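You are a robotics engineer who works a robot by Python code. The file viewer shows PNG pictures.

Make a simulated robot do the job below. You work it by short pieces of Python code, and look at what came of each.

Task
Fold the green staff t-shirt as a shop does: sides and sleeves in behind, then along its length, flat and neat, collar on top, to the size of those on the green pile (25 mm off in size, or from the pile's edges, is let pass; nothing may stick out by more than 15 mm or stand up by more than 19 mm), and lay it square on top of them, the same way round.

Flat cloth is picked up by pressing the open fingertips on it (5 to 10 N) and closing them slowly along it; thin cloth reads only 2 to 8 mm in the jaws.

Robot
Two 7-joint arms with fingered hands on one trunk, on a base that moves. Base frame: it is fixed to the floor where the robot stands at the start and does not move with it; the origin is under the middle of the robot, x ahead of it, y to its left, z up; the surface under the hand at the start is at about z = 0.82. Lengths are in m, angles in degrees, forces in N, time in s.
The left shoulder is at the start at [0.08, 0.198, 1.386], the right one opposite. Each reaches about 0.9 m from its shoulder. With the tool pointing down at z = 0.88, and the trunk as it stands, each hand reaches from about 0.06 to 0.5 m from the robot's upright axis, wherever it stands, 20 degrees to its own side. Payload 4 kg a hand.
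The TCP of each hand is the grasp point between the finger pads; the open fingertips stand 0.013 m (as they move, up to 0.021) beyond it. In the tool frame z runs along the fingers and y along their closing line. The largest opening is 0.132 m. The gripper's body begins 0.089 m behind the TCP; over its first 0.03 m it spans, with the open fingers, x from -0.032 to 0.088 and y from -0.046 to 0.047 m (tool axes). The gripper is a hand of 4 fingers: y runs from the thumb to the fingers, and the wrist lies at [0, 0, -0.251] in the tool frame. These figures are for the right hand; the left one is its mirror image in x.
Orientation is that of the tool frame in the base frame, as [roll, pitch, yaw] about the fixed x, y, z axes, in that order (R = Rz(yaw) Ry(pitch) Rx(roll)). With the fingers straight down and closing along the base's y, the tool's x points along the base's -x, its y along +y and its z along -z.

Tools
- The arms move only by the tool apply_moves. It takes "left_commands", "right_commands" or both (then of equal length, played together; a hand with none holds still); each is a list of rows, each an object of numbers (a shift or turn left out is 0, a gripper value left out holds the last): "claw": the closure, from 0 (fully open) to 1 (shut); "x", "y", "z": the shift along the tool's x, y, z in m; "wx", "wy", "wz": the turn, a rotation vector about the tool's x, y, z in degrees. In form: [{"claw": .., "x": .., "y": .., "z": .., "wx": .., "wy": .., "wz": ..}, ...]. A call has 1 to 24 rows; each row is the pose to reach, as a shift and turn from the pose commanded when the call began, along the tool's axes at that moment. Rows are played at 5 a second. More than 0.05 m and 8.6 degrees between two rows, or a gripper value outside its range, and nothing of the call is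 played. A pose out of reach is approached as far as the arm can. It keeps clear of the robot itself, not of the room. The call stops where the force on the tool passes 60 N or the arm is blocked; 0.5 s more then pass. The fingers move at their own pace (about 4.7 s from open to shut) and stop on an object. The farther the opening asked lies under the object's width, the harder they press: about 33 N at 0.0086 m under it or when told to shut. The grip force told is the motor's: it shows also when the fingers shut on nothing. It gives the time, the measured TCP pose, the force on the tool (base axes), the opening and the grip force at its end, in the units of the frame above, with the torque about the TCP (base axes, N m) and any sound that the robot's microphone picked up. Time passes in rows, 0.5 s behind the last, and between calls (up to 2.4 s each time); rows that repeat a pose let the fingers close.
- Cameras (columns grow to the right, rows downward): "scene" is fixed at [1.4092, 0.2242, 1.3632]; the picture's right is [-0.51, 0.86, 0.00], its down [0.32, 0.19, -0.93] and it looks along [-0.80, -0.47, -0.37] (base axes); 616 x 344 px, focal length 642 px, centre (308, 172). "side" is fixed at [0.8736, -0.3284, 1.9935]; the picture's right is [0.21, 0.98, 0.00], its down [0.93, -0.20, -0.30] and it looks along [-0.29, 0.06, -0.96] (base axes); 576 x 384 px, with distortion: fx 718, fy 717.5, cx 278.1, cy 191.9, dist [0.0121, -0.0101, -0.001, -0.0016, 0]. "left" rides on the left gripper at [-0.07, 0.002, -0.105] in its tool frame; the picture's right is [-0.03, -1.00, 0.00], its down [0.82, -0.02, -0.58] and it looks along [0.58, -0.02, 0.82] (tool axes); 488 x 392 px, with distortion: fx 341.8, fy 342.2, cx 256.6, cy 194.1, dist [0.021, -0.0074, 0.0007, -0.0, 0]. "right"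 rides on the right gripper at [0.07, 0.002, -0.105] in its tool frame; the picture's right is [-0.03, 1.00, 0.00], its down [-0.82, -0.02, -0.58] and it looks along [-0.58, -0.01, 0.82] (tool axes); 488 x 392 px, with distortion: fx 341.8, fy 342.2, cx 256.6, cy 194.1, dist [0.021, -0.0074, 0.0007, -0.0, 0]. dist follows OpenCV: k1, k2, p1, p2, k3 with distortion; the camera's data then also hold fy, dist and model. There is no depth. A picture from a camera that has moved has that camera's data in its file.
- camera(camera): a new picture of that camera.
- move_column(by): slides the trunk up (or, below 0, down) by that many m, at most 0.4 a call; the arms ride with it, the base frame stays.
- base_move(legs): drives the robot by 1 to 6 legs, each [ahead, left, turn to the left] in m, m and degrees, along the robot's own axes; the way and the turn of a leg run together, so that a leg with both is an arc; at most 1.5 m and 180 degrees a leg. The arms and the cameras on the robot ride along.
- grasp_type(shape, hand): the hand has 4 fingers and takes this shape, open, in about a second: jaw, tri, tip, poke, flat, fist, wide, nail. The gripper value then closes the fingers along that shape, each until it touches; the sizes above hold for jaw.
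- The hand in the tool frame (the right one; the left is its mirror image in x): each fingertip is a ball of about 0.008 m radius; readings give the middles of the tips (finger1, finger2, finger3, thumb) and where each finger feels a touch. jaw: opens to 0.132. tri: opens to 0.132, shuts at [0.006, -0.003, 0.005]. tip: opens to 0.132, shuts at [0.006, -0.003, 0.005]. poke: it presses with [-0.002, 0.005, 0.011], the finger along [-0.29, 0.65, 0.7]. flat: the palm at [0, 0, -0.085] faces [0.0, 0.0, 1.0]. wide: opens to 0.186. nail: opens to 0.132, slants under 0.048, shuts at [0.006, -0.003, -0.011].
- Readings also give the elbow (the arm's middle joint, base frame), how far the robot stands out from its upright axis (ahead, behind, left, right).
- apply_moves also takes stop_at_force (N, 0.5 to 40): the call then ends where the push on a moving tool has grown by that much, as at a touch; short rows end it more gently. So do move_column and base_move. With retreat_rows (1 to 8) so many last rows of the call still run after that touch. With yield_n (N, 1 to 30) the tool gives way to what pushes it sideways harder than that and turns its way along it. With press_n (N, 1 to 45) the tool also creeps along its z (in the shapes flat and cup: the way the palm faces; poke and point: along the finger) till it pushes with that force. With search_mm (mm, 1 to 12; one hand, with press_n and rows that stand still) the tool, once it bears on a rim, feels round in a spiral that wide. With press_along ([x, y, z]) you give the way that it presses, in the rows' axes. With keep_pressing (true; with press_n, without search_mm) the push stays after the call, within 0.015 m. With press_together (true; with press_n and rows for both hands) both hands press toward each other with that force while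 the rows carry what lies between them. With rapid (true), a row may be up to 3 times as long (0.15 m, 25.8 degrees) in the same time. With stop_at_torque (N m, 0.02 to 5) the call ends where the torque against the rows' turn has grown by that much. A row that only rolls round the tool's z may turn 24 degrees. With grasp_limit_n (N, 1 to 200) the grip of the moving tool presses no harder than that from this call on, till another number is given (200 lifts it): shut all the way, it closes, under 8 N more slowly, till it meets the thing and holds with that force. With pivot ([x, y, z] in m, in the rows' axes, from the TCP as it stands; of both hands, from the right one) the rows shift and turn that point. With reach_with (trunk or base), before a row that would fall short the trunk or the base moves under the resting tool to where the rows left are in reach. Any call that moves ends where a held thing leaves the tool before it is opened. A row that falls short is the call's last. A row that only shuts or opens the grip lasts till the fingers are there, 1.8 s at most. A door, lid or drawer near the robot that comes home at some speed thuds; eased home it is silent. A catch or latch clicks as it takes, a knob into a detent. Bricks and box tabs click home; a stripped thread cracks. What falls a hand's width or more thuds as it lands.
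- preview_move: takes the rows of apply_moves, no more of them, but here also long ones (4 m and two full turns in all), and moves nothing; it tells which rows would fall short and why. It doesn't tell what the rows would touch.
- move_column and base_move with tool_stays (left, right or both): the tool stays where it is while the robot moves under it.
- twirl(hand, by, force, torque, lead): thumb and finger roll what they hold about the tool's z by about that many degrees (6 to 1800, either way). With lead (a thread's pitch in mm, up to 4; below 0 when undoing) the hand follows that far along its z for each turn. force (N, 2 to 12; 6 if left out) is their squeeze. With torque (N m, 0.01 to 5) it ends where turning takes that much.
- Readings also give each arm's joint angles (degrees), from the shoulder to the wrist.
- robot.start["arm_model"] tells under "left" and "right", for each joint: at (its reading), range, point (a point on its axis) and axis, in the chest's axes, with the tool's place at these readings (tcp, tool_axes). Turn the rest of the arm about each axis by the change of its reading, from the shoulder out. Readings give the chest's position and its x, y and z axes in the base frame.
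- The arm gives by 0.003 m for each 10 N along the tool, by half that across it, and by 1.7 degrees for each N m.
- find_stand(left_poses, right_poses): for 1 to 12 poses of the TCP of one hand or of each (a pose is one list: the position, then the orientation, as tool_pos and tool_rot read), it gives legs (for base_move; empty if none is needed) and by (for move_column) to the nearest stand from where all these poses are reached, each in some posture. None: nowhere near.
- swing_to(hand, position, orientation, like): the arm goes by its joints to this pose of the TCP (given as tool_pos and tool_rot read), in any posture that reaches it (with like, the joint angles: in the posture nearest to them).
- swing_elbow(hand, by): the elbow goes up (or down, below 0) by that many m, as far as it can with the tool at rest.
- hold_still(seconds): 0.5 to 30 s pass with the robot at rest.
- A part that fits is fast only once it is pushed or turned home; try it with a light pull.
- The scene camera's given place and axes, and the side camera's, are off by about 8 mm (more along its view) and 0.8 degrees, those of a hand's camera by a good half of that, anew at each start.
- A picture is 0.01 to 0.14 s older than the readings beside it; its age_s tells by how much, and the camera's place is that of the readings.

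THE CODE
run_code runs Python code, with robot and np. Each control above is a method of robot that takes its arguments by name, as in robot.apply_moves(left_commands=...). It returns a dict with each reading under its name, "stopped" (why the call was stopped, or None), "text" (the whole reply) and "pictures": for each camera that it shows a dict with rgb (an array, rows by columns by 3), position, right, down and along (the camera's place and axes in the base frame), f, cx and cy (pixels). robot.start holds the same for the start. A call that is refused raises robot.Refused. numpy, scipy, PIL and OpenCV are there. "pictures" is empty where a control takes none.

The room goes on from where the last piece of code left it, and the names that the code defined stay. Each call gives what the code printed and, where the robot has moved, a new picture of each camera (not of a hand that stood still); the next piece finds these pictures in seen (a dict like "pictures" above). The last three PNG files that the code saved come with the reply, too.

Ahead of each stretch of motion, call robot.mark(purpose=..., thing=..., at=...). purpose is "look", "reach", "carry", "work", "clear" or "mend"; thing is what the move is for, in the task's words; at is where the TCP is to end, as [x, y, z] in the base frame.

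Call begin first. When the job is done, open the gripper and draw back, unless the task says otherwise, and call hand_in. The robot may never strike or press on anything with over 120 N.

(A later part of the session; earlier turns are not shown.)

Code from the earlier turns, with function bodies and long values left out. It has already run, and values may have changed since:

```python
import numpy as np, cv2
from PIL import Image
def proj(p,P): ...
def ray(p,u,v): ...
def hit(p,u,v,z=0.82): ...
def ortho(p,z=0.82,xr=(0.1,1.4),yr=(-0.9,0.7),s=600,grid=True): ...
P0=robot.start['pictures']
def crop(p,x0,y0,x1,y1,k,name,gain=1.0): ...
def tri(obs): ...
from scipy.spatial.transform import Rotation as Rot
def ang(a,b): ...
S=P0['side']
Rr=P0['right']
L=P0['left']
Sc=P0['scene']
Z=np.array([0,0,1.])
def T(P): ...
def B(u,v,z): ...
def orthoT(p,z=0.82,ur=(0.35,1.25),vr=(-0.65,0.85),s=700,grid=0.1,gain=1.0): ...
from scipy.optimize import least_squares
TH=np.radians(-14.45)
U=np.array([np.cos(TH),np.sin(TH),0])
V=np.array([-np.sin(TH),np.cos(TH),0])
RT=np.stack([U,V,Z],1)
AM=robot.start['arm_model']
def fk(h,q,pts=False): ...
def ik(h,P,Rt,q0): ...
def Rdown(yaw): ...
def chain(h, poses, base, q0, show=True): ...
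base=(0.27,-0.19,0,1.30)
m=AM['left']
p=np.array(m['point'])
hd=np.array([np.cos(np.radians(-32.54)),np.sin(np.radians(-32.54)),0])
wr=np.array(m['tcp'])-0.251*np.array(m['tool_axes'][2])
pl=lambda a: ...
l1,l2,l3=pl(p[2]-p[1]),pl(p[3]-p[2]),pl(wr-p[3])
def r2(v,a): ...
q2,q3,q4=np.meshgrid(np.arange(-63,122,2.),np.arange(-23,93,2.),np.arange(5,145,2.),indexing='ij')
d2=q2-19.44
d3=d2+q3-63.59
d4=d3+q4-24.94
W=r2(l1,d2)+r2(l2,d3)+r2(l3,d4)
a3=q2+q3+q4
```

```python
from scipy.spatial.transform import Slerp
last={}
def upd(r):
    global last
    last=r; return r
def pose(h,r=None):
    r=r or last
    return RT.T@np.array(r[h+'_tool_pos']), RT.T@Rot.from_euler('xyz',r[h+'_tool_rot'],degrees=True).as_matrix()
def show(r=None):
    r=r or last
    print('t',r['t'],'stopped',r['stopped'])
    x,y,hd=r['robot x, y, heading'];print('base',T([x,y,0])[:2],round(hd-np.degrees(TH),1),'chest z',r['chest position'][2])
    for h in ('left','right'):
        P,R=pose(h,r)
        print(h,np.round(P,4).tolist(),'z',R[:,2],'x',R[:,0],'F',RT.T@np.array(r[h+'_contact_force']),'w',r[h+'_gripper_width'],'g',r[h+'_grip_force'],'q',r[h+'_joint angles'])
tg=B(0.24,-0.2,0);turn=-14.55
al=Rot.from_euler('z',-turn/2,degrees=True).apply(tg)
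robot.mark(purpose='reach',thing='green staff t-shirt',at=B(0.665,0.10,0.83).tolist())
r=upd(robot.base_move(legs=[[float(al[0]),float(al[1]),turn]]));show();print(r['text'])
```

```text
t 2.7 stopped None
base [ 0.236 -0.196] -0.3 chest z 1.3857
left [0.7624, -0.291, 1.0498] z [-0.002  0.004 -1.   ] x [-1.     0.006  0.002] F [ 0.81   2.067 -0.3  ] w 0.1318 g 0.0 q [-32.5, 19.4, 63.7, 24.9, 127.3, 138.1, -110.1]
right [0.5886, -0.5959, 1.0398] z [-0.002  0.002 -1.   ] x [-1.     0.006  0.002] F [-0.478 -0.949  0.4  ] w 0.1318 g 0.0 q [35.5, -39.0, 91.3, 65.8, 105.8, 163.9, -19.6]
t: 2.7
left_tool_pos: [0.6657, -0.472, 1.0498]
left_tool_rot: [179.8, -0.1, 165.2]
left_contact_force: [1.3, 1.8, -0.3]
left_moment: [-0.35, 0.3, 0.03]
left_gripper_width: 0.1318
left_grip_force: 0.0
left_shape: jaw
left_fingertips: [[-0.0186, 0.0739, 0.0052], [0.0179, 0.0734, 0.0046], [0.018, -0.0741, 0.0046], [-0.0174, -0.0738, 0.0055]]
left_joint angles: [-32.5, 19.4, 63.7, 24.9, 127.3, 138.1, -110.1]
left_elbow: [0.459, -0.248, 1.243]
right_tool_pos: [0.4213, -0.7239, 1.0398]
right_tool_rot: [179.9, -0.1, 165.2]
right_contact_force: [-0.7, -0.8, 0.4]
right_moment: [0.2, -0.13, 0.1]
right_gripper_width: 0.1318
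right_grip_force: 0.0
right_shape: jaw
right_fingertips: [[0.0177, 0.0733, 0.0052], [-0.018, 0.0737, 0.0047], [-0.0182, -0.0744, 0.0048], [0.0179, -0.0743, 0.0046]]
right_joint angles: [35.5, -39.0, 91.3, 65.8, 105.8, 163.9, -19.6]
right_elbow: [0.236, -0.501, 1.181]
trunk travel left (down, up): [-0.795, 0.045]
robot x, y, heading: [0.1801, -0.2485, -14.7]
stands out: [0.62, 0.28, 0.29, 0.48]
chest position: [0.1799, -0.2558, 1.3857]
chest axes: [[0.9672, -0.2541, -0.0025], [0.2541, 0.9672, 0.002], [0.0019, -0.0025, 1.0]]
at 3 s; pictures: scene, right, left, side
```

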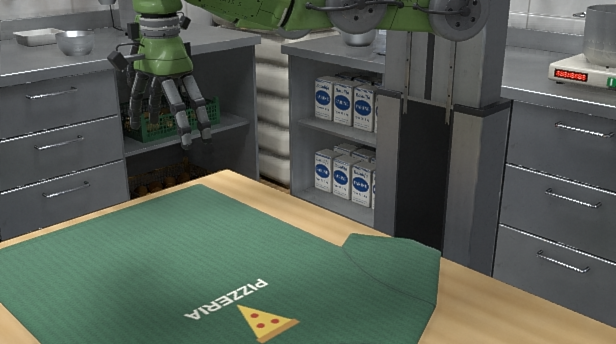

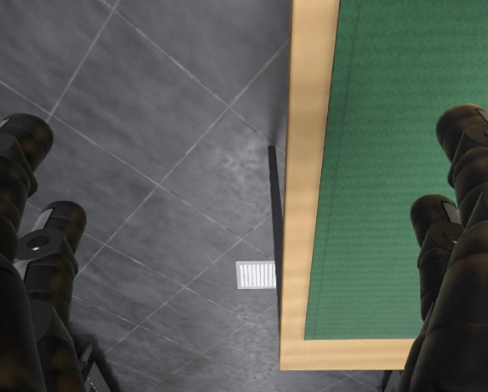

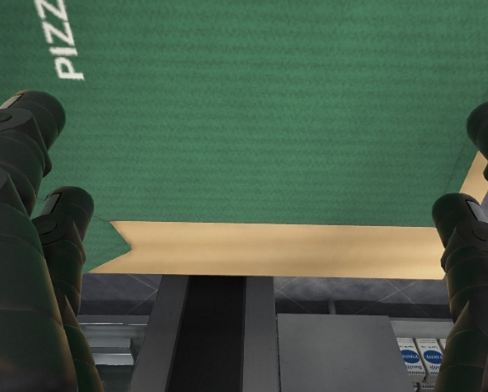

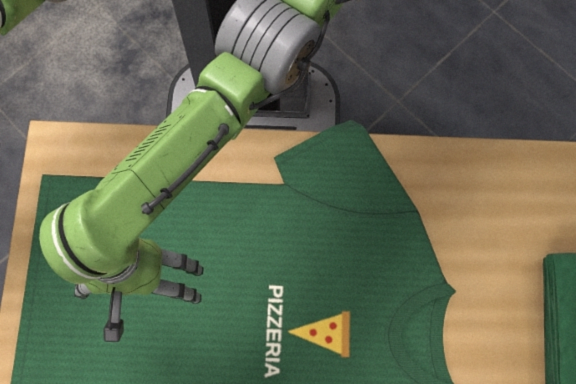

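```python
P1=dict(seen)
def RX(a): return Rot.from_euler('x',a,degrees=True).as_matrix()
def RY(a): return Rot.from_euler('y',a,degrees=True).as_matrix()
def RZ(a): return Rot.from_euler('z',a,degrees=True).as_matrix()
def ori(yaw,tu=0,tv=0):
    # fingers down, tipped by tu toward +u and by tv toward +v
    return RX(tv)@RY(-tu)@Rdown(yaw)
cmd={h:pose(h) for h in ('left','right')}
claw={'left':0.0,'right':0.0}
def sync(hs=('left','right')):
    for h in hs: cmd[h]=pose(h)
def seg(a,b,n,ease=True,c0=None,c1=None):
    sl=Slerp([0,1],Rot.from_matrix([a[1],b[1]]));out=[]
    for i in range(1,n+1):
        s=i/n
        if ease: s=0.5*s+0.5*(3*s*s-2*s**3)
        out.append((np.array(a[0])*(1-s)+np.array(b[0])*s,sl(s).as_matrix(),None if c1 is None else c0+(c1-c0)*i/n))
    return out
def rows(h,ps,start=None):
    P,R=start or cmd[h];out=[]
    for p in ps:
        d=R.T@(np.array(p[0])-P);w=np.degrees(Rot.from_matrix(R.T@p[1]).as_rotvec())
        o=dict(zip(('x','y','z','wx','wy','wz'),map(float,np.r_[d,w])))
        if len(p)>2 and p[2] is not None: o['claw']=float(np.clip(p[2],0,1))
        out.append(o)
    return out
def steps(h,ps):
    a=[cmd[h]]+list(ps)
    return max(np.linalg.norm(np.array(a[i+1][0])-a[i][0]) for i in range(len(ps))), max(np.degrees(Rot.from_matrix(a[i][1].T@a[i+1][1]).magnitude()) for i in range(len(ps)))
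def prev(left=None,right=None):
    kw={}
    for h,ps in (('left',left),('right',right)):
        if ps: kw[h+'_commands']=rows(h,ps);print(h,'max step',np.round(steps(h,ps),3))
    print(robot.preview_move(**kw)['text'])
def go(left=None,right=None,quiet=False,**opt):
    kw={}
    for h,ps in (('left',left),('right',right)):
        if ps: kw[h+'_commands']=rows(h,ps)
    r=upd(robot.apply_moves(**kw,**opt))
    for h,ps in (('left',left),('right',right)):
        if ps:
            P,R=pose(h)
            off=np.linalg.norm(P-ps[-1][0]);offa=np.degrees(Rot.from_matrix(R.T@ps[-1][1]).magnitude())
            if r['stopped'] or 'press_n' in opt or off>0.004 or offa>1.5: cmd[h]=(P,R);print(h,'synced, off',round(off,4),round(offa,1))
            else: cmd[h]=(np.array(ps[-1][0]),ps[-1][1])
            for p in ps:
                if len(p)>2 and p[2] is not None: claw[h]=p[2]
    if not quiet: show()
    return r
Lk=(np.array([0.78,0.23,1.14]),ori(270,0,62))
Rk=(np.array([0.665,-0.495,0.98]),ori(270))
pl_=seg(cmd['left'],Lk,17);pr_=seg(cmd['right'],Rk,17)
prev(pl_,pr_)
R1=P1['right'];L1=P1['left'];S1=P1['side']
for n,(p,a,b) in dict(r_hemfar=(R1,304,339),r_hem=(R1,340,0),r_tablecorner=(R1,280,370),l_armpit=(L1,109,220),l_side=(L1,430,226),l_hem=(L1,478,150),tip=(S1,353,120)).items(): print(n,T(hit(p,a,b)))
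```

```text
left max step [0.039 7.76 ]
right max step [0.01  6.639]
every row is in reach
left fingertips at the last pose, as now bent (base frame): [[0.743, 0.061, 1.154], [0.739, 0.045, 1.122], [0.882, 0.008, 1.122], [0.886, 0.024, 1.154]]
right fingertips at the last pose, as now bent (base frame): [[0.443, -0.642, 0.976], [0.452, -0.608, 0.976], [0.596, -0.644, 0.976], [0.587, -0.679, 0.976]]
r_hemfar [ 1.042 -0.532  0.82 ]
r_hem [ 0.553 -0.526  0.82 ]
r_tablecorner [ 1.137 -0.571  0.82 ]
l_armpit [ 0.55  -0.108  0.82 ]
l_side [ 0.549 -0.517  0.82 ]
l_hem [ 0.658 -0.535  0.82 ]
tip [0.427 0.012 0.82 ]
at 3 s; pictures: scene, side
```

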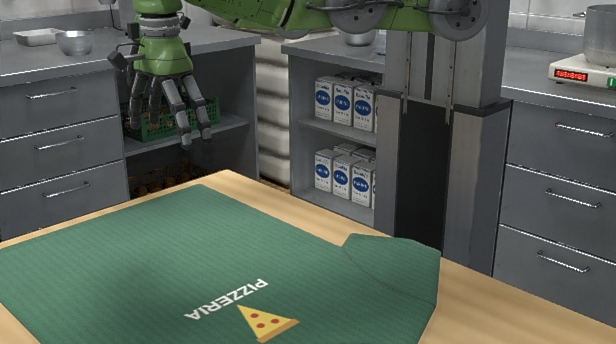

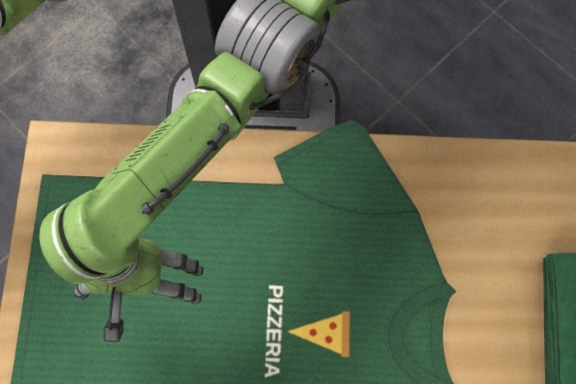

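```python
robot.mark(purpose='look',thing='green pile',at=B(*Lk[0]).tolist())
r=go(pl_,pr_)
```

```text
t 7.3 stopped None
base [ 0.236 -0.196] -0.3 chest z 1.3819
left [0.779, 0.232, 1.1399] z [ 0.004  0.882 -0.471] x [-0.003 -0.471 -0.882] F [ 0.734 -0.844 -3.   ] w 0.1318 g 0.0 q [1.9, -1.8, 68.5, 44.8, 75.1, 121.9, -61.9]
right [0.6641, -0.4936, 0.9813] z [-0.002 -0.    -1.   ] x [ 0.004 -1.     0.   ] F [ 1.174 -1.35   0.8  ] w 0.1318 g 0.0 q [15.1, -33.9, 86.1, 56.8, 125.8, 140.2, -69.7]
at 7 s; pictures: scene, right, left, side
```

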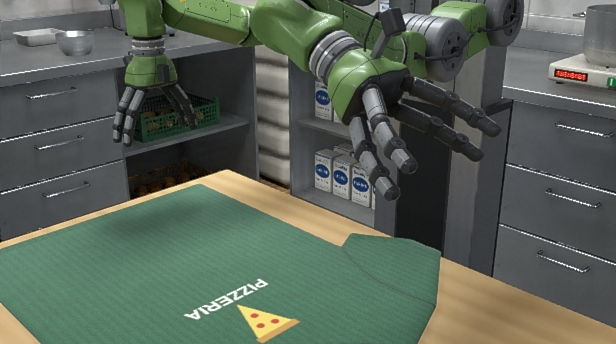

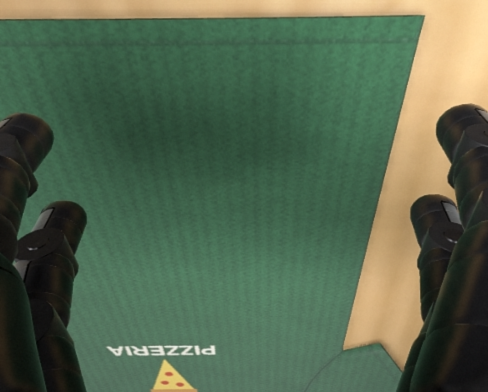

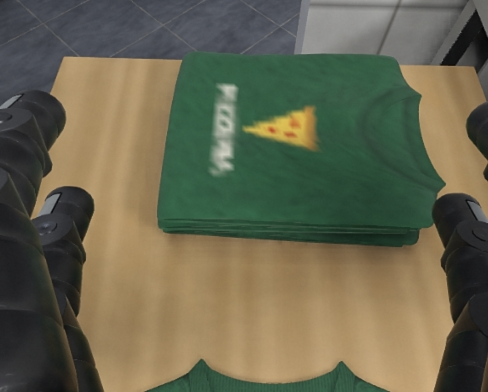

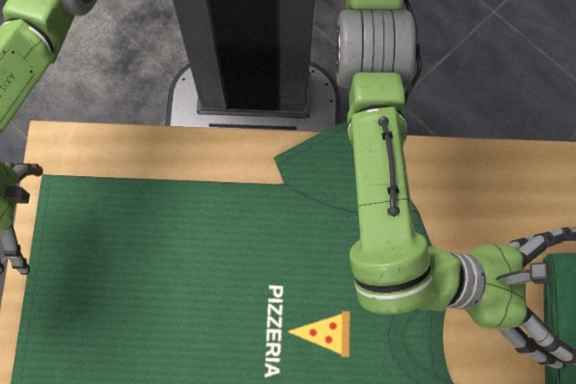

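```python
P2=dict(seen);L2=P2['left']
crop(L2,140,30,470,270,4,'a.png',1.5)
Image.fromarray(orthoT(L2,z=0.86,ur=(0.55,1.1),vr=(0.1,0.7),s=1600,grid=0.05,gain=1.4)).save('b.png')
print(T(L2['position']))
for n,(a,b) in dict(tableL=(64,57),tableR=(476,66),collarL=(201,358),collarR=(341,361),bot1=(165,234),bot2=(410,246)).items(): print(n,T(hit(L2,a,b)))
```

```text
[0.777 0.172 1.252]
tableL [0.452 0.644 0.82 ]
tableR [1.168 0.645 0.82 ]
collarL [0.724 0.179 0.82 ]
collarR [0.883 0.178 0.82 ]
bot1 [0.664 0.326 0.82 ]
bot2 [0.988 0.315 0.82 ]
at 7 s; pictures: a.png, b.png
```

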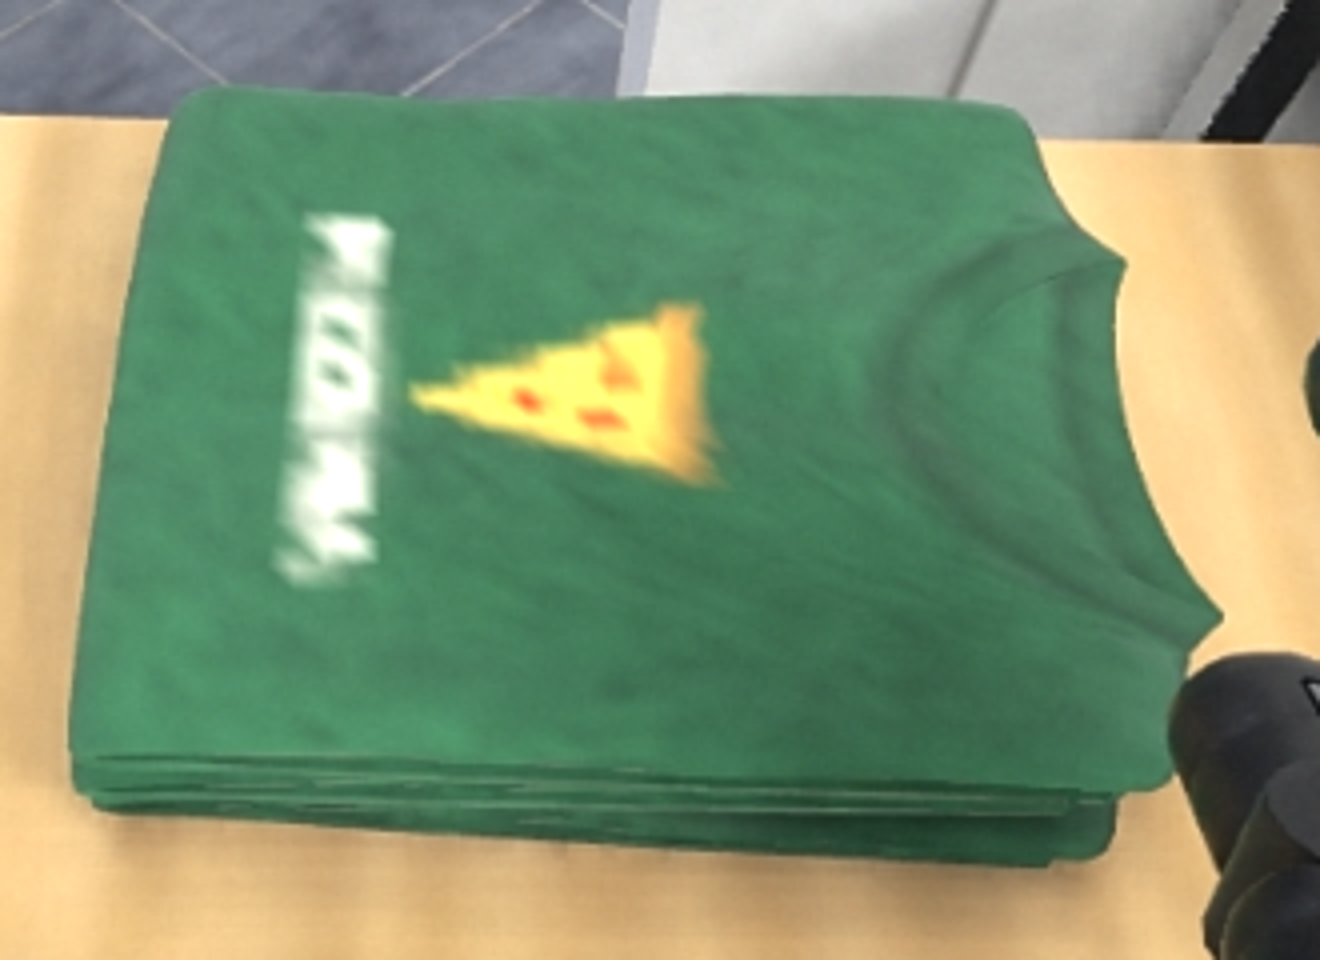

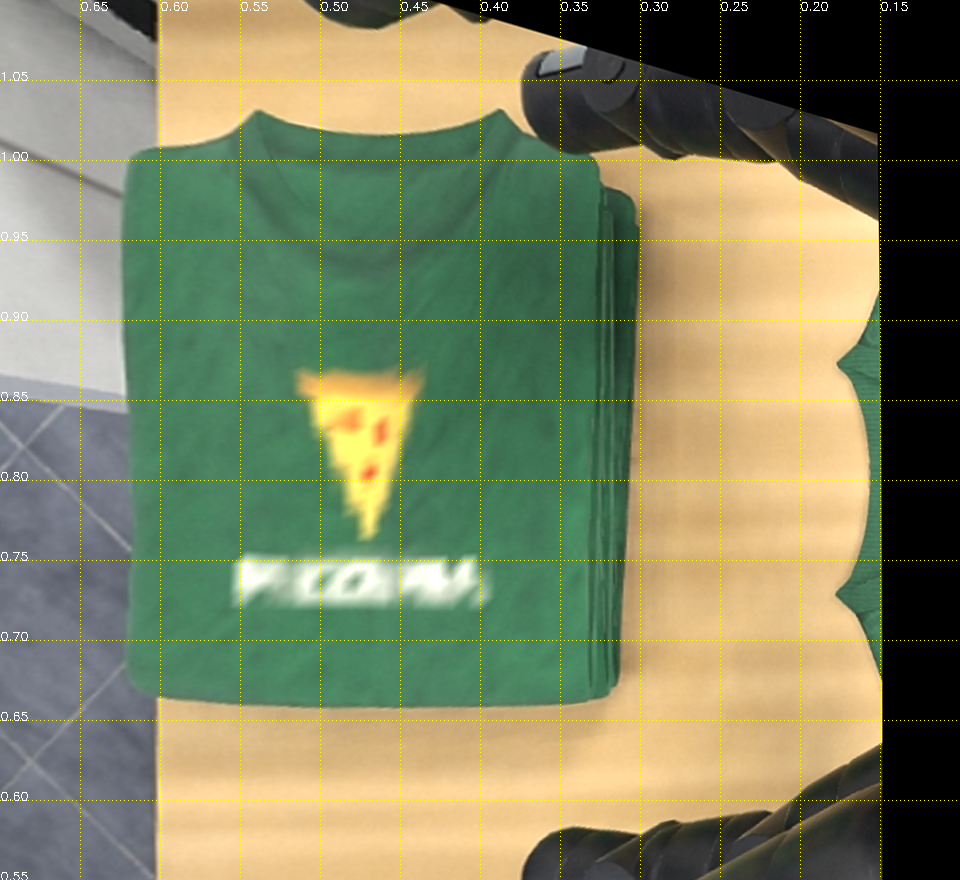

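```python
A_l=(np.array([0.65,0.10,0.848]),ori(270));A_r=(np.array([0.65,-0.495,0.848]),ori(270))
pl_=seg(cmd['left'],A_l,15,c0=0.1,c1=0.58);pr_=seg(cmd['right'],A_r,15,c0=0.1,c1=0.58)
print(steps('left',pl_))
robot.mark(purpose='reach',thing='green staff t-shirt, near side',at=B(0.65,0.10,0.835).tolist())
r=go(pl_,pr_);print(r['left_fingertips'],r['right_fingertips'])
```

```text
(np.float64(0.028729150017148472), np.float64(5.162074074074072))
t 10.8 stopped None
base [ 0.236 -0.196] -0.3 chest z 1.384
left [0.6482, 0.1013, 0.8478] z [ 0.002 -0.003 -1.   ] x [ 0.004 -1.     0.003] F [1.347 1.586 1.6  ] w 0.0541 g 0.0 q [17.8, -25.9, 55.1, 66.8, 140.5, 118.0, -57.1]
right [0.6481, -0.4937, 0.8497] z [-0.003 -0.    -1.   ] x [ 0.004 -1.     0.   ] F [ 0.49 -0.7   1.8 ] w 0.0499 g 0.2 q [15.7, -28.9, 61.8, 61.2, 141.5, 115.6, -54.7]
[[-0.0179, 0.0341, 0.0049], [0.0186, 0.0353, 0.0053], [0.0179, -0.0339, 0.0053], [-0.0177, -0.0349, 0.0055]] [[0.0174, 0.0313, 0.0052], [-0.0183, 0.0312, 0.0054], [-0.0185, -0.0305, 0.0052], [0.0172, -0.0334, 0.0059]]
at 11 s; pictures: scene, right, left, side
```

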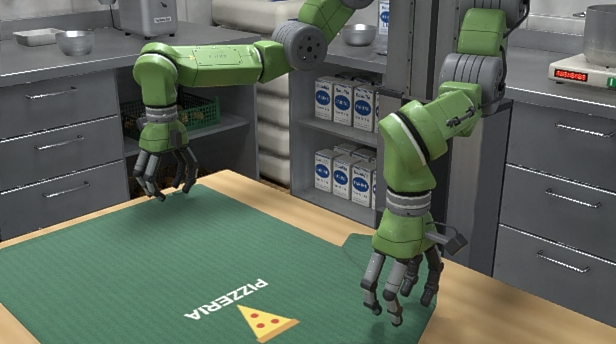

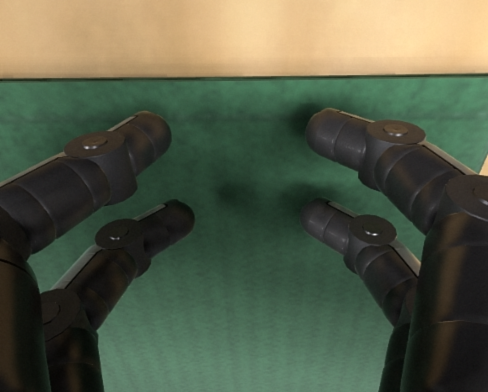

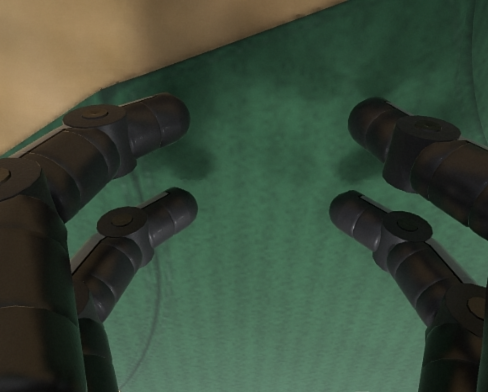

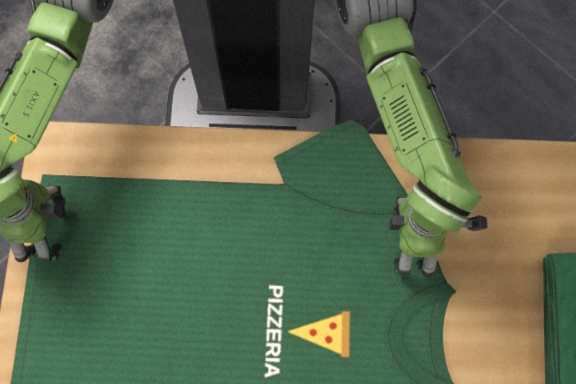

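```python
P3=dict(seen)
print(T(hit(P3['right'],250,76)),T(hit(P3['left'],100,90)),T(hit(P3['left'],340,2)),T(hit(P3['right'],487,165)))
def still(h,n,c=None): return [(cmd[h][0].copy(),cmd[h][1],c)]*n
def closing(h,n,c0,c1=1.0): return [(cmd[h][0].copy(),cmd[h][1],c0+(c1-c0)*(i+1)/n) for i in range(n)]
robot.mark(purpose='reach',thing='green staff t-shirt, near side',at=B(0.65,0.10,0.833).tolist())
r=go(still('left',8),still('right',8),press_n=7)
print(r['text'])
```

```text
[ 0.649 -0.525  0.82 ] [0.586 0.124 0.82 ] [0.675 0.157 0.82 ] [ 0.543 -0.483  0.82 ]
left synced, off 0.0125 0.3
right synced, off 0.0119 0.2
t 12.7 stopped None
base [ 0.236 -0.196] -0.3 chest z 1.3842
left [0.6483, 0.1016, 0.8357] z [ 0.003 -0.002 -1.   ] x [ 0.004 -1.     0.002] F [ 2.305 -0.129  4.4  ] w 0.0557 g 0.2 q [17.8, -24.8, 52.9, 66.2, 141.9, 115.3, -55.6]
right [0.6489, -0.4935, 0.8362] z [ 0.  0. -1.] x [ 0.004 -1.     0.   ] F [ 0.368 -0.628  4.7  ] w 0.0547 g 0.1 q [15.7, -27.5, 59.3, 60.5, 143.0, 112.7, -53.1]
t: 12.7
left_tool_pos: [0.6531, -0.0634, 0.8357]
left_tool_rot: [-179.8, -0.1, -104.2]
left_contact_force: [2.2, -0.7, 4.4]
left_mean force: [1.73, 0.56, 0.99]
left_moment: [-0.1, 0.56, -0.06]
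left_gripper_width: 0.0557
left_grip_force: 0.2
left_shape: jaw
left_fingertips: [[-0.0178, 0.0348, 0.0046], [0.0171, 0.0358, 0.005], [0.0167, -0.0357, 0.0054], [-0.0177, -0.0349, 0.0055]]
left_joint angles: [17.8, -24.8, 52.9, 66.2, 141.9, 115.3, -55.6]
left_elbow: [0.345, -0.079, 1.101]
right_tool_pos: [0.5052, -0.6398, 0.8362]
right_tool_rot: [-180.0, 0.0, -104.2]
right_contact_force: [0.2, -0.7, 4.7]
right_mean force: [0.15, -1.53, 1.27]
right_moment: [0.31, 0.02, 0.02]
right_gripper_width: 0.0547
right_grip_force: 0.1
right_shape: jaw
right_fingertips: [[0.0177, 0.0358, 0.0052], [-0.0181, 0.0353, 0.0043], [-0.0183, -0.0347, 0.0054], [0.0178, -0.0357, 0.0051]]
right_joint angles: [15.7, -27.5, 59.3, 60.5, 143.0, 112.7, -53.1]
right_elbow: [0.24, -0.485, 1.112]
left joints allow a turn about the tool's z of: [120.0, -230.0]
right joints allow a turn about the tool's z of: [230.0, -120.0]
trunk travel left (down, up): [-0.795, 0.045]
robot x, y, heading: [0.18, -0.2484, -14.7]
stands out: [0.48, 0.28, 0.4, 0.39]
chest position: [0.1782, -0.2522, 1.3842]
chest axes: [[0.9672, -0.254, -0.0007], [0.254, 0.9672, -0.0002], [0.0007, 0.0, 1.0]]
at 13 s; pictures: scene, right, left, side
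```

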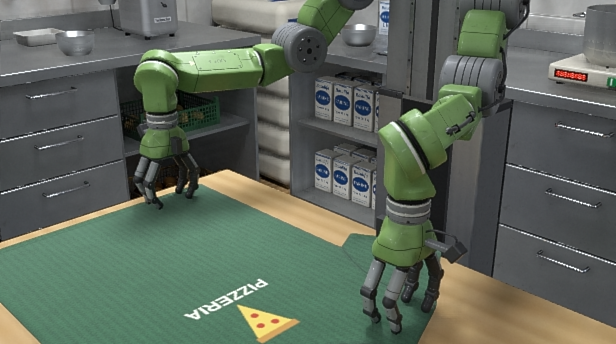

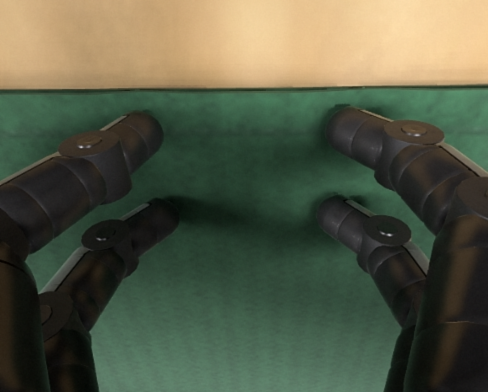

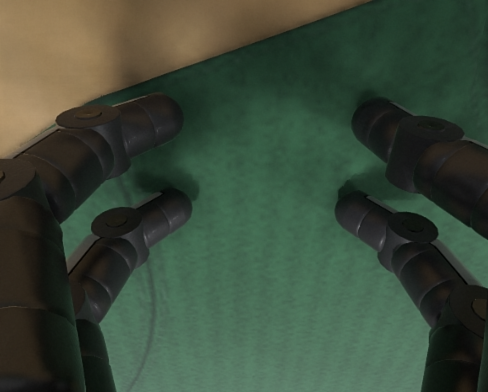

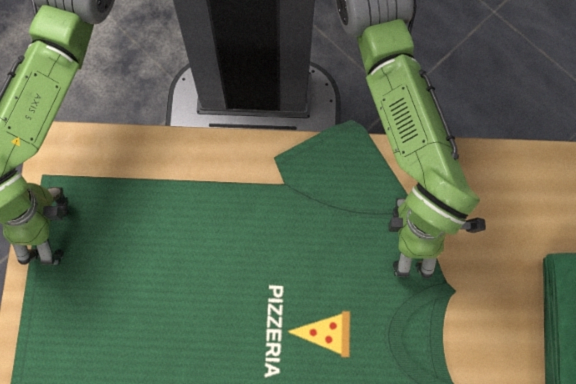

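```python
f=lambda h: still(h,4)+closing(h,14,0.58)+still(h,3,1.0)
r=go(f('left'),f('right'),press_n=7)
print(r['text'])
```

```text
left synced, off 0.0022 0.3
right synced, off 0.0027 0.2
t 22.6 stopped None
base [ 0.236 -0.196] -0.3 chest z 1.3841
left [0.6496, 0.1012, 0.834] z [ 0.009 -0.002 -1.   ] x [ 0.003 -1.     0.002] F [2.149 1.277 6.8  ] w 0.0107 g 32.9 q [17.7, -24.5, 52.4, 66.2, 142.2, 114.7, -55.2]
right [0.6492, -0.494, 0.8336] z [ 0.002 -0.003 -1.   ] x [ 0.004 -1.     0.003] F [-0.244  0.144  6.7  ] w 0.0122 g 33.0 q [15.7, -27.1, 58.7, 60.4, 143.3, 112.1, -52.8]
t: 22.6
left_tool_pos: [0.6543, -0.0641, 0.834]
left_tool_rot: [-179.5, -0.1, -104.3]
left_contact_force: [2.4, 0.7, 6.8]
left_mean force: [0.65, 0.79, 6.42]
left_moment: [-0.29, 0.23, -0.01]
left_gripper_width: 0.0107
left_grip_force: 32.9
left_shape: jaw
left_fingertips: [[-0.0187, 0.008, 0.0035], [0.0182, 0.0077, 0.0032], [0.0172, -0.0079, 0.0025], [-0.0181, -0.0085, 0.0032]]
left_joint angles: [17.7, -24.5, 52.4, 66.2, 142.2, 114.7, -55.2]
left_elbow: [0.345, -0.079, 1.1]
right_tool_pos: [0.5054, -0.6404, 0.8336]
right_tool_rot: [-179.9, -0.2, -104.2]
right_contact_force: [-0.2, 0.2, 6.7]
right_mean force: [0.18, -0.74, 6.66]
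right_moment: [0.05, -0.03, 0.02]
right_gripper_width: 0.0122
right_grip_force: 33.0
right_shape: jaw
right_fingertips: [[0.0179, 0.0071, 0.0025], [-0.0182, 0.0081, 0.0032], [-0.0184, -0.0068, 0.0017], [0.0178, -0.0084, 0.0032]]
right_joint angles: [15.7, -27.1, 58.7, 60.4, 143.3, 112.1, -52.8]
right_elbow: [0.241, -0.485, 1.111]
left joints allow a turn about the tool's z of: [120.0, -230.0]
right joints allow a turn about the tool's z of: [230.0, -120.0]
trunk travel left (down, up): [-0.795, 0.045]
robot x, y, heading: [0.1801, -0.2483, -14.7]
stands out: [0.48, 0.28, 0.4, 0.39]
chest position: [0.1776, -0.2521, 1.3841]
chest axes: [[0.9672, -0.254, -0.0003], [0.254, 0.9672, -0.0001], [0.0003, 0.0, 1.0]]
at 23 s; pictures: scene, right, left, side
```

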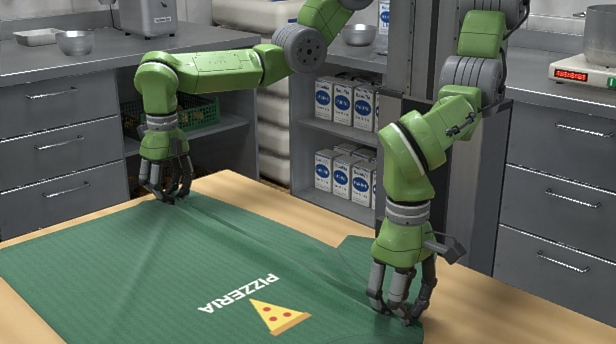

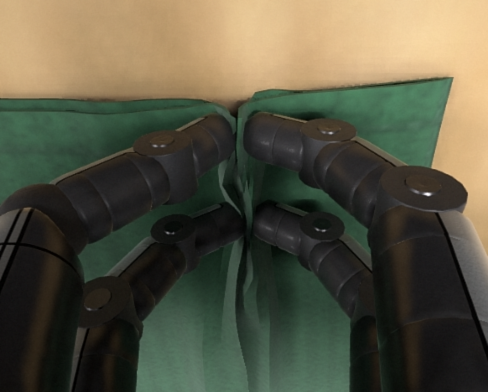

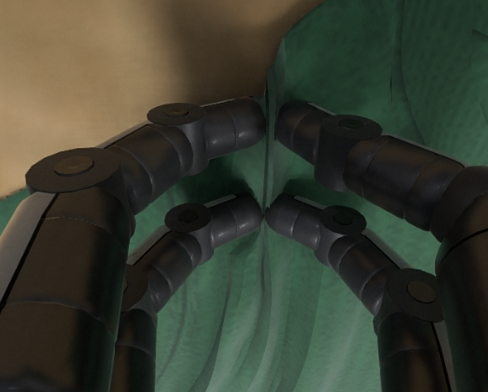

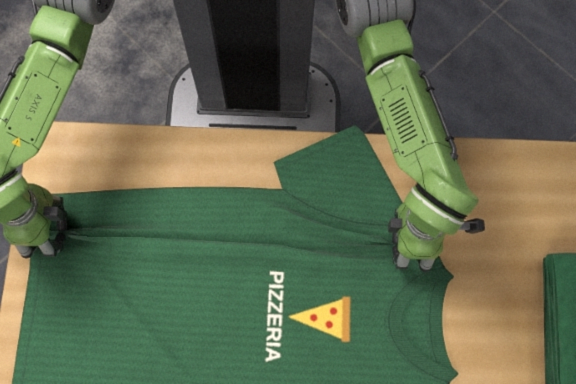

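```python
B_l=(np.array([0.745,0.104,0.95]),ori(270));B_r=(np.array([0.745,-0.497,0.95]),ori(270))
robot.mark(purpose='work',thing='green staff t-shirt, near side fold',at=B(0.87,0.104,1.08).tolist())
r=go(seg(cmd['left'],B_l,9),seg(cmd['right'],B_r,9))
```

```text
left synced, off 0.0053 0.4
right synced, off 0.0043 0.3
t 24.9 stopped None
base [ 0.236 -0.196] -0.3 chest z 1.384
left [0.7451, 0.103, 0.9448] z [-0.005  0.004 -1.   ] x [-0.004 -1.    -0.003] F [-0.072 -0.122 -0.5  ] w 0.0106 g 33.3 q [14.0, -7.1, 61.7, 51.1, 129.9, 134.2, -63.9]
right [0.7448, -0.4967, 0.9457] z [-0.003 -0.002 -1.   ] x [-0.004 -1.     0.002] F [ 1.849 -0.763 -1.5  ] w 0.0122 g 32.9 q [12.7, -8.9, 66.8, 46.1, 132.1, 131.2, -60.5]
at 25 s; pictures: scene, right, left, side
```

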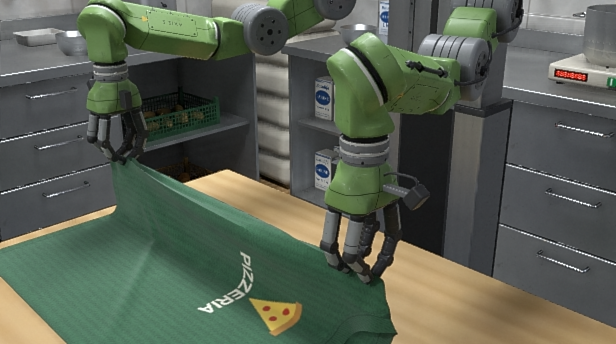

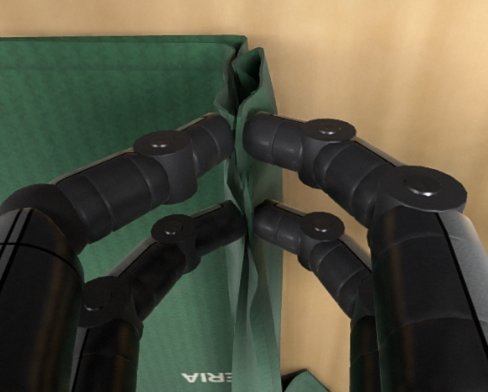

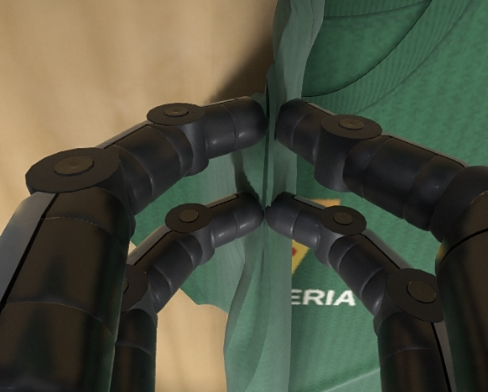

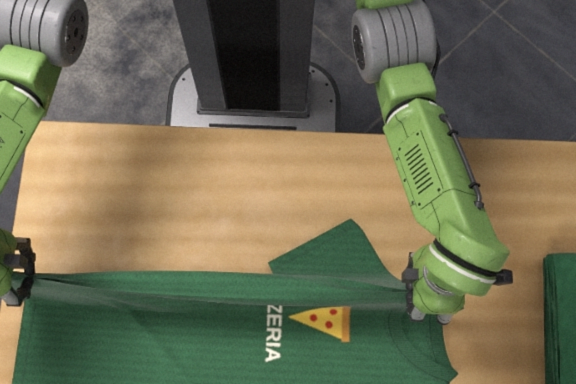

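```python
P4=dict(seen)
crop(P4['right'],170,10,330,250,4,'a.png',1.4);crop(P4['scene'],60,120,420,344,3,'b.png',1.3)
# predicted straight line between the hands in the scene picture
im=cv2.resize(P4['scene']['rgb'],None,fx=2,fy=2,interpolation=cv2.INTER_CUBIC)
for dz in (0.01,-0.01,-0.03):
    a=proj(P4['scene'],B(*(cmd['left'][0]+[0,0,dz])))*2;b=proj(P4['scene'],B(*(cmd['right'][0]+[0,0,dz])))*2
    cv2.line(im,tuple(map(int,a)),tuple(map(int,b)),(255,0,0),1)
Image.fromarray(im).save('c.png')
```

```text
at 25 s; pictures: a.png, b.png, c.png
```

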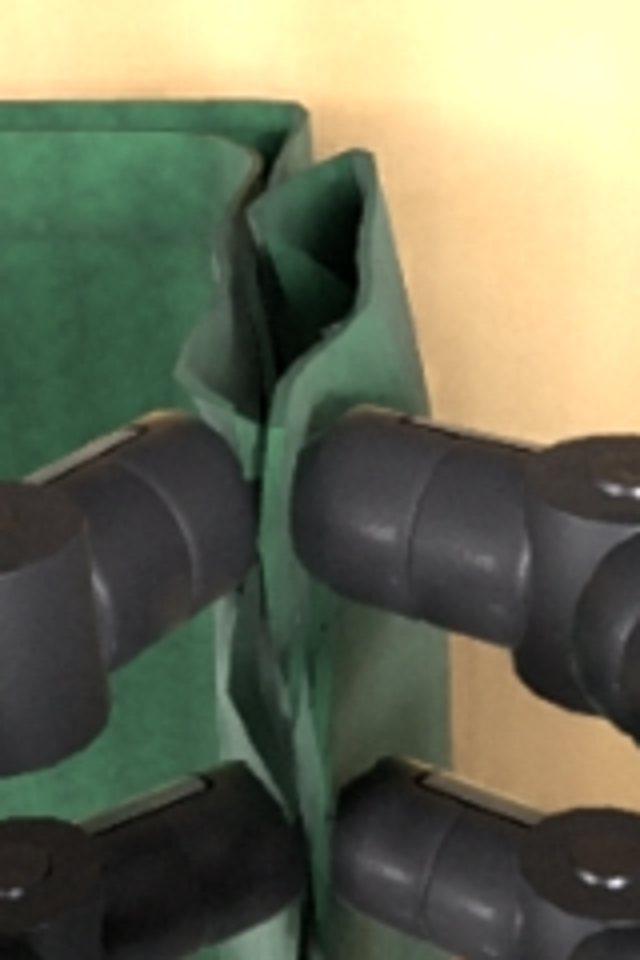

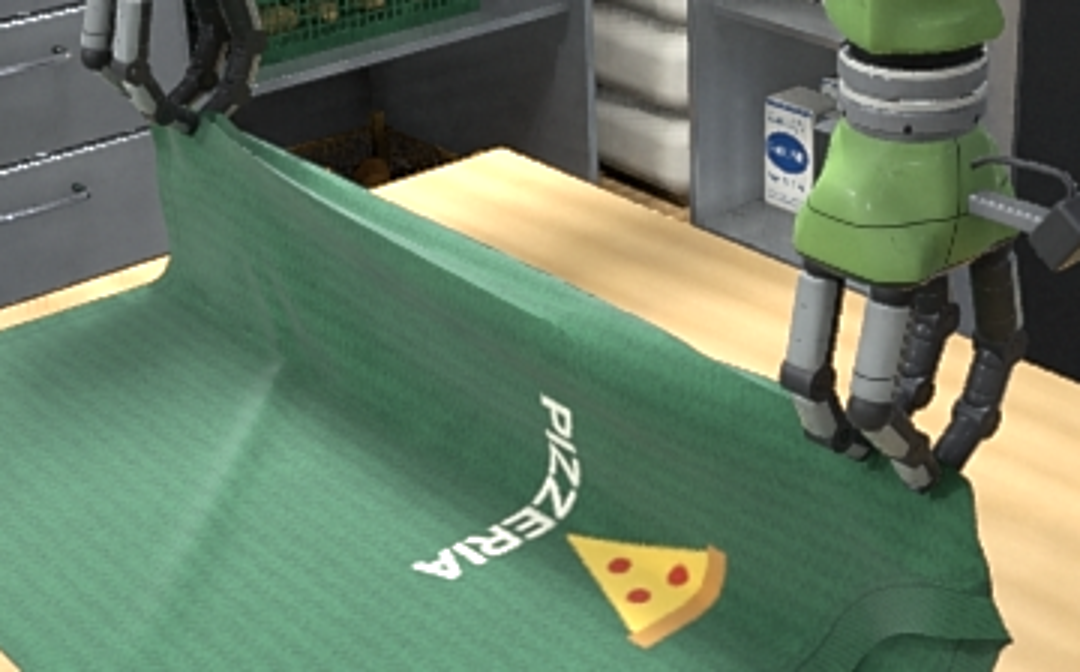

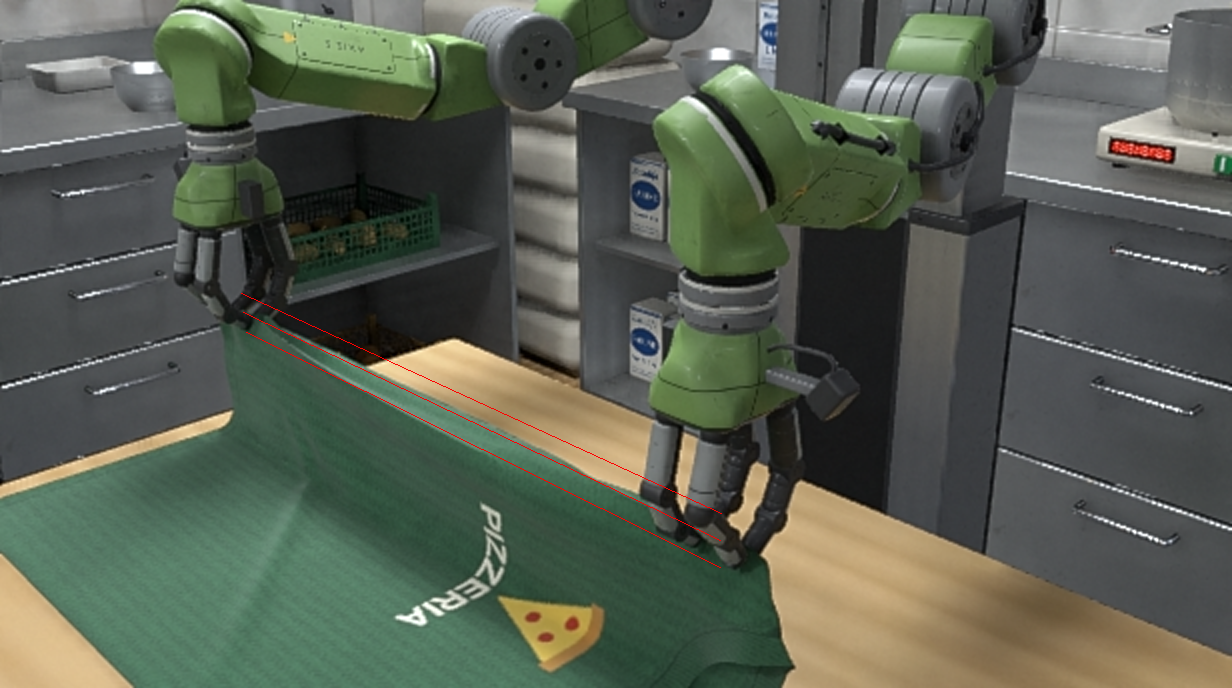

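```python
C_l=(np.array([0.86,0.105,1.07]),ori(270));C_r=(np.array([0.86,-0.498,1.07]),ori(270))
r=go(seg(cmd['left'],C_l,10),seg(cmd['right'],C_r,10))
```

```text
t 28.1 stopped None
base [ 0.236 -0.196] -0.3 chest z 1.384
left [0.8601, 0.1062, 1.0703] z [-0.002 -0.003 -1.   ] x [ 0.004 -1.     0.003] F [ 1.065  0.274 -3.1  ] w 0.0106 g 32.6 q [11.7, 29.1, 53.7, 27.5, 124.3, 142.5, -67.0]
right [0.8599, -0.4986, 1.0706] z [ 0.     0.005 -1.   ] x [-0.003 -1.    -0.005] F [ 0.125 -0.484  0.4  ] w 0.0122 g 33.3 q [10.4, 28.7, 56.8, 23.4, 126.7, 139.6, -64.0]
at 29 s; pictures: scene, right, left, side
```

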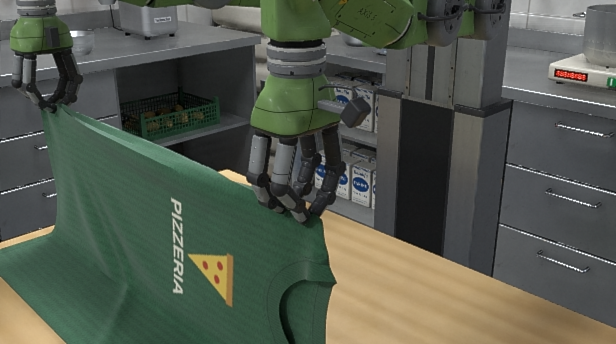

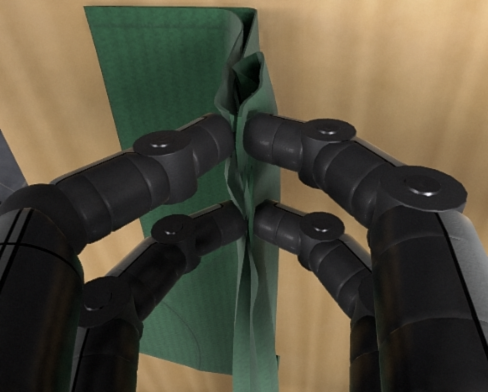

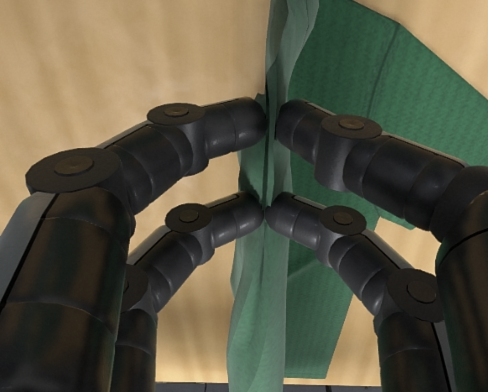

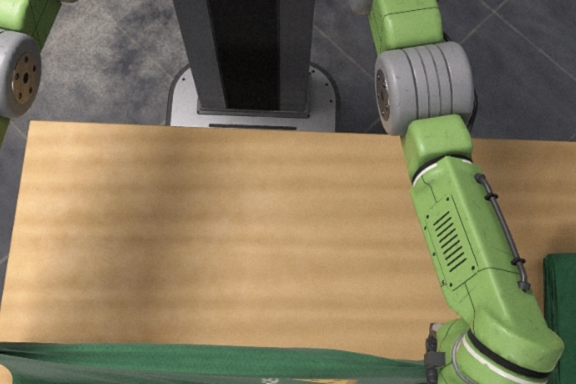

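```python
D_l=(np.array([0.69,0.105,0.955]),ori(270,14));D_r=(np.array([0.69,-0.498,0.955]),ori(270,14))
E_l=(np.array([0.515,0.105,0.848]),ori(270,28));E_r=(np.array([0.515,-0.498,0.848]),ori(270,28))
prev(seg(cmd['left'],D_l,11)+seg(D_l,E_l,12),seg(cmd['right'],D_r,11)+seg(D_r,E_r,12))
robot.mark(purpose='work',thing='green staff t-shirt, near side fold',at=B(*E_l[0]).tolist())
r=go(seg(cmd['left'],D_l,12),seg(cmd['right'],D_r,12))
```

```text
left max step [0.023 1.588]
right max step [0.023 1.588]
left hand would fall short: row 19, 20, 21, 22, 23 (row 19: the arm would meet the robot's body; short by 0.011 m and 1.0 degrees; the last pose is in reach with the trunk moved by -0.2 m; with reach_with the robot looks for a place from which the rows are in reach)
right hand would fall short: row 19, 20, 21, 22, 23 (row 19: the arm would meet the robot's body; short by 0.015 m and 1.0 degrees; the last pose is in reach with the trunk moved by -0.2 m; with reach_with the robot looks for a place from which the rows are in reach)
left fingertips at the last pose, as now bent (base frame): [[0.524, -0.008, 0.843], [0.515, -0.043, 0.843], [0.528, -0.046, 0.85], [0.538, -0.012, 0.85]]
right fingertips at the last pose, as now bent (base frame): [[0.365, -0.627, 0.842], [0.373, -0.592, 0.84], [0.386, -0.596, 0.849], [0.38, -0.631, 0.849]]
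t 32.6 stopped None
base [ 0.236 -0.196] -0.3 chest z 1.3849
left [0.69, 0.1053, 0.956] z [ 0.233 -0.002 -0.972] x [ 0.004 -1.     0.003] F [1.671 0.327 0.3  ] w 0.0107 g 32.9 q [19.3, -30.0, 62.6, 79.8, 141.4, 123.9, -60.7]
right [0.6891, -0.4996, 0.955] z [ 0.242  0.005 -0.97 ] x [-0.001 -1.    -0.005] F [ 1.828  2.123 -0.6  ] w 0.012 g 33.6 q [17.9, -34.9, 70.1, 74.4, 144.5, 118.6, -57.2]
at 33 s; pictures: scene, right, left, side
```

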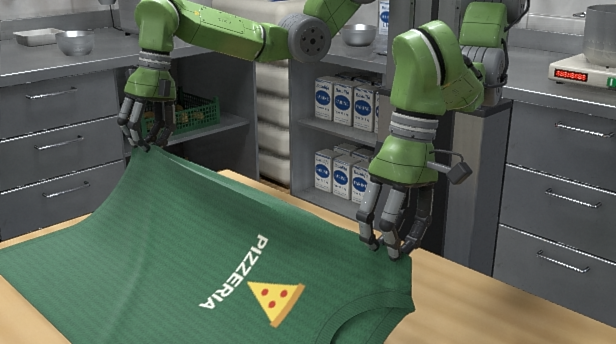

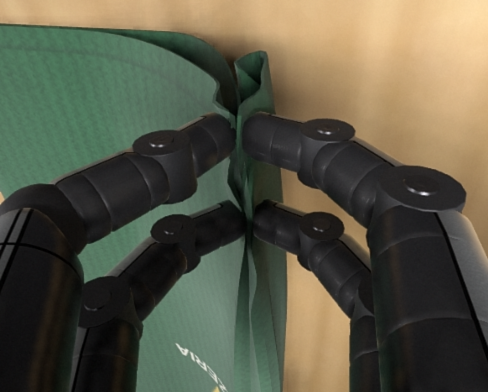

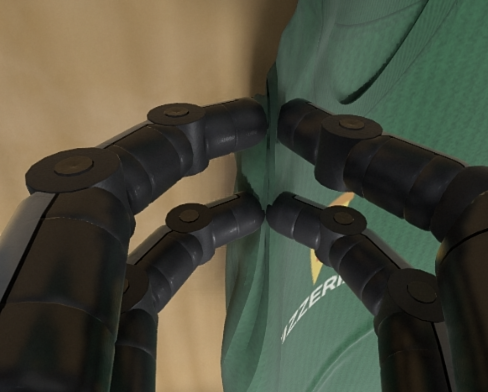

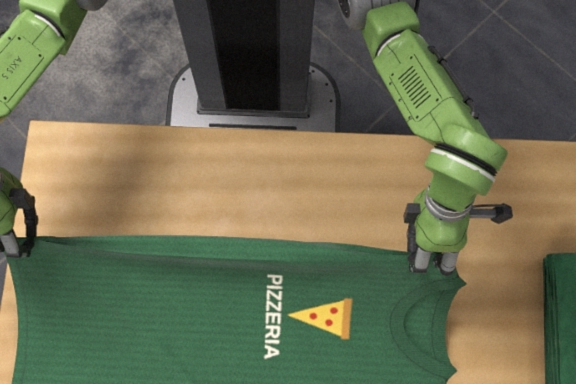

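```python
for u_,t_ in ((0.52,14),(0.53,14),(0.53,20),(0.545,20),(0.52,10)):
    E_l=(np.array([u_,0.105,0.843]),ori(270,t_));E_r=(np.array([u_,-0.498,0.843]),ori(270,t_))
    F_l=(np.array([u_-0.02,0.105,0.88]),ori(270,t_-4));F_r=(np.array([u_-0.02,-0.498,0.88]),ori(270,t_-4))
    t=robot.preview_move(left_commands=rows('left',seg(cmd['left'],E_l,12)+seg(E_l,F_l,4)),right_commands=rows('right',seg(cmd['right'],E_r,12)+seg(E_r,F_r,4)))['text']
    print(u_,t_,t[:200].split('fingertips')[0])
```

```text
0.52 14 left hand would fall short: row 11, 12, 13, 14, 15, 16 (row 11: the arm would meet the robot's body; short by 0.011 m and 0.0 degrees; the last pose is in reach with the trunk moved by -0.1 m; with re
0.53 14 left hand would fall short: row 12, 13, 14, 15, 16 (row 12: the arm would meet the robot's body; short by 0.01 m and 0.0 degrees; the last pose is in reach with the trunk moved by -0.05 m; with reach_
0.53 20 left hand would fall short: row 10, 11, 12, 13, 14, 15, 16 (row 10: the arm would meet the robot's body; short by 0.01 m and 0.0 degrees; no clear posture reaches the last pose from here; it does with
0.545 20 left hand would fall short: row 11, 12, 13, 14, 15, 16 (row 11: the arm would meet the robot's body; short by 0.009 m and 0.0 degrees; the last pose is in reach with the trunk moved by -0.1 m; with re
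0.52 10 right hand would fall short: row 12, 13, 14, 15, 16 (row 12: the arm would meet the robot's body; short by 0.004 m and 0.0 degrees; another posture of the arm reaches the last pose; with reach_with th
at 33 s; pictures: scene, side
```

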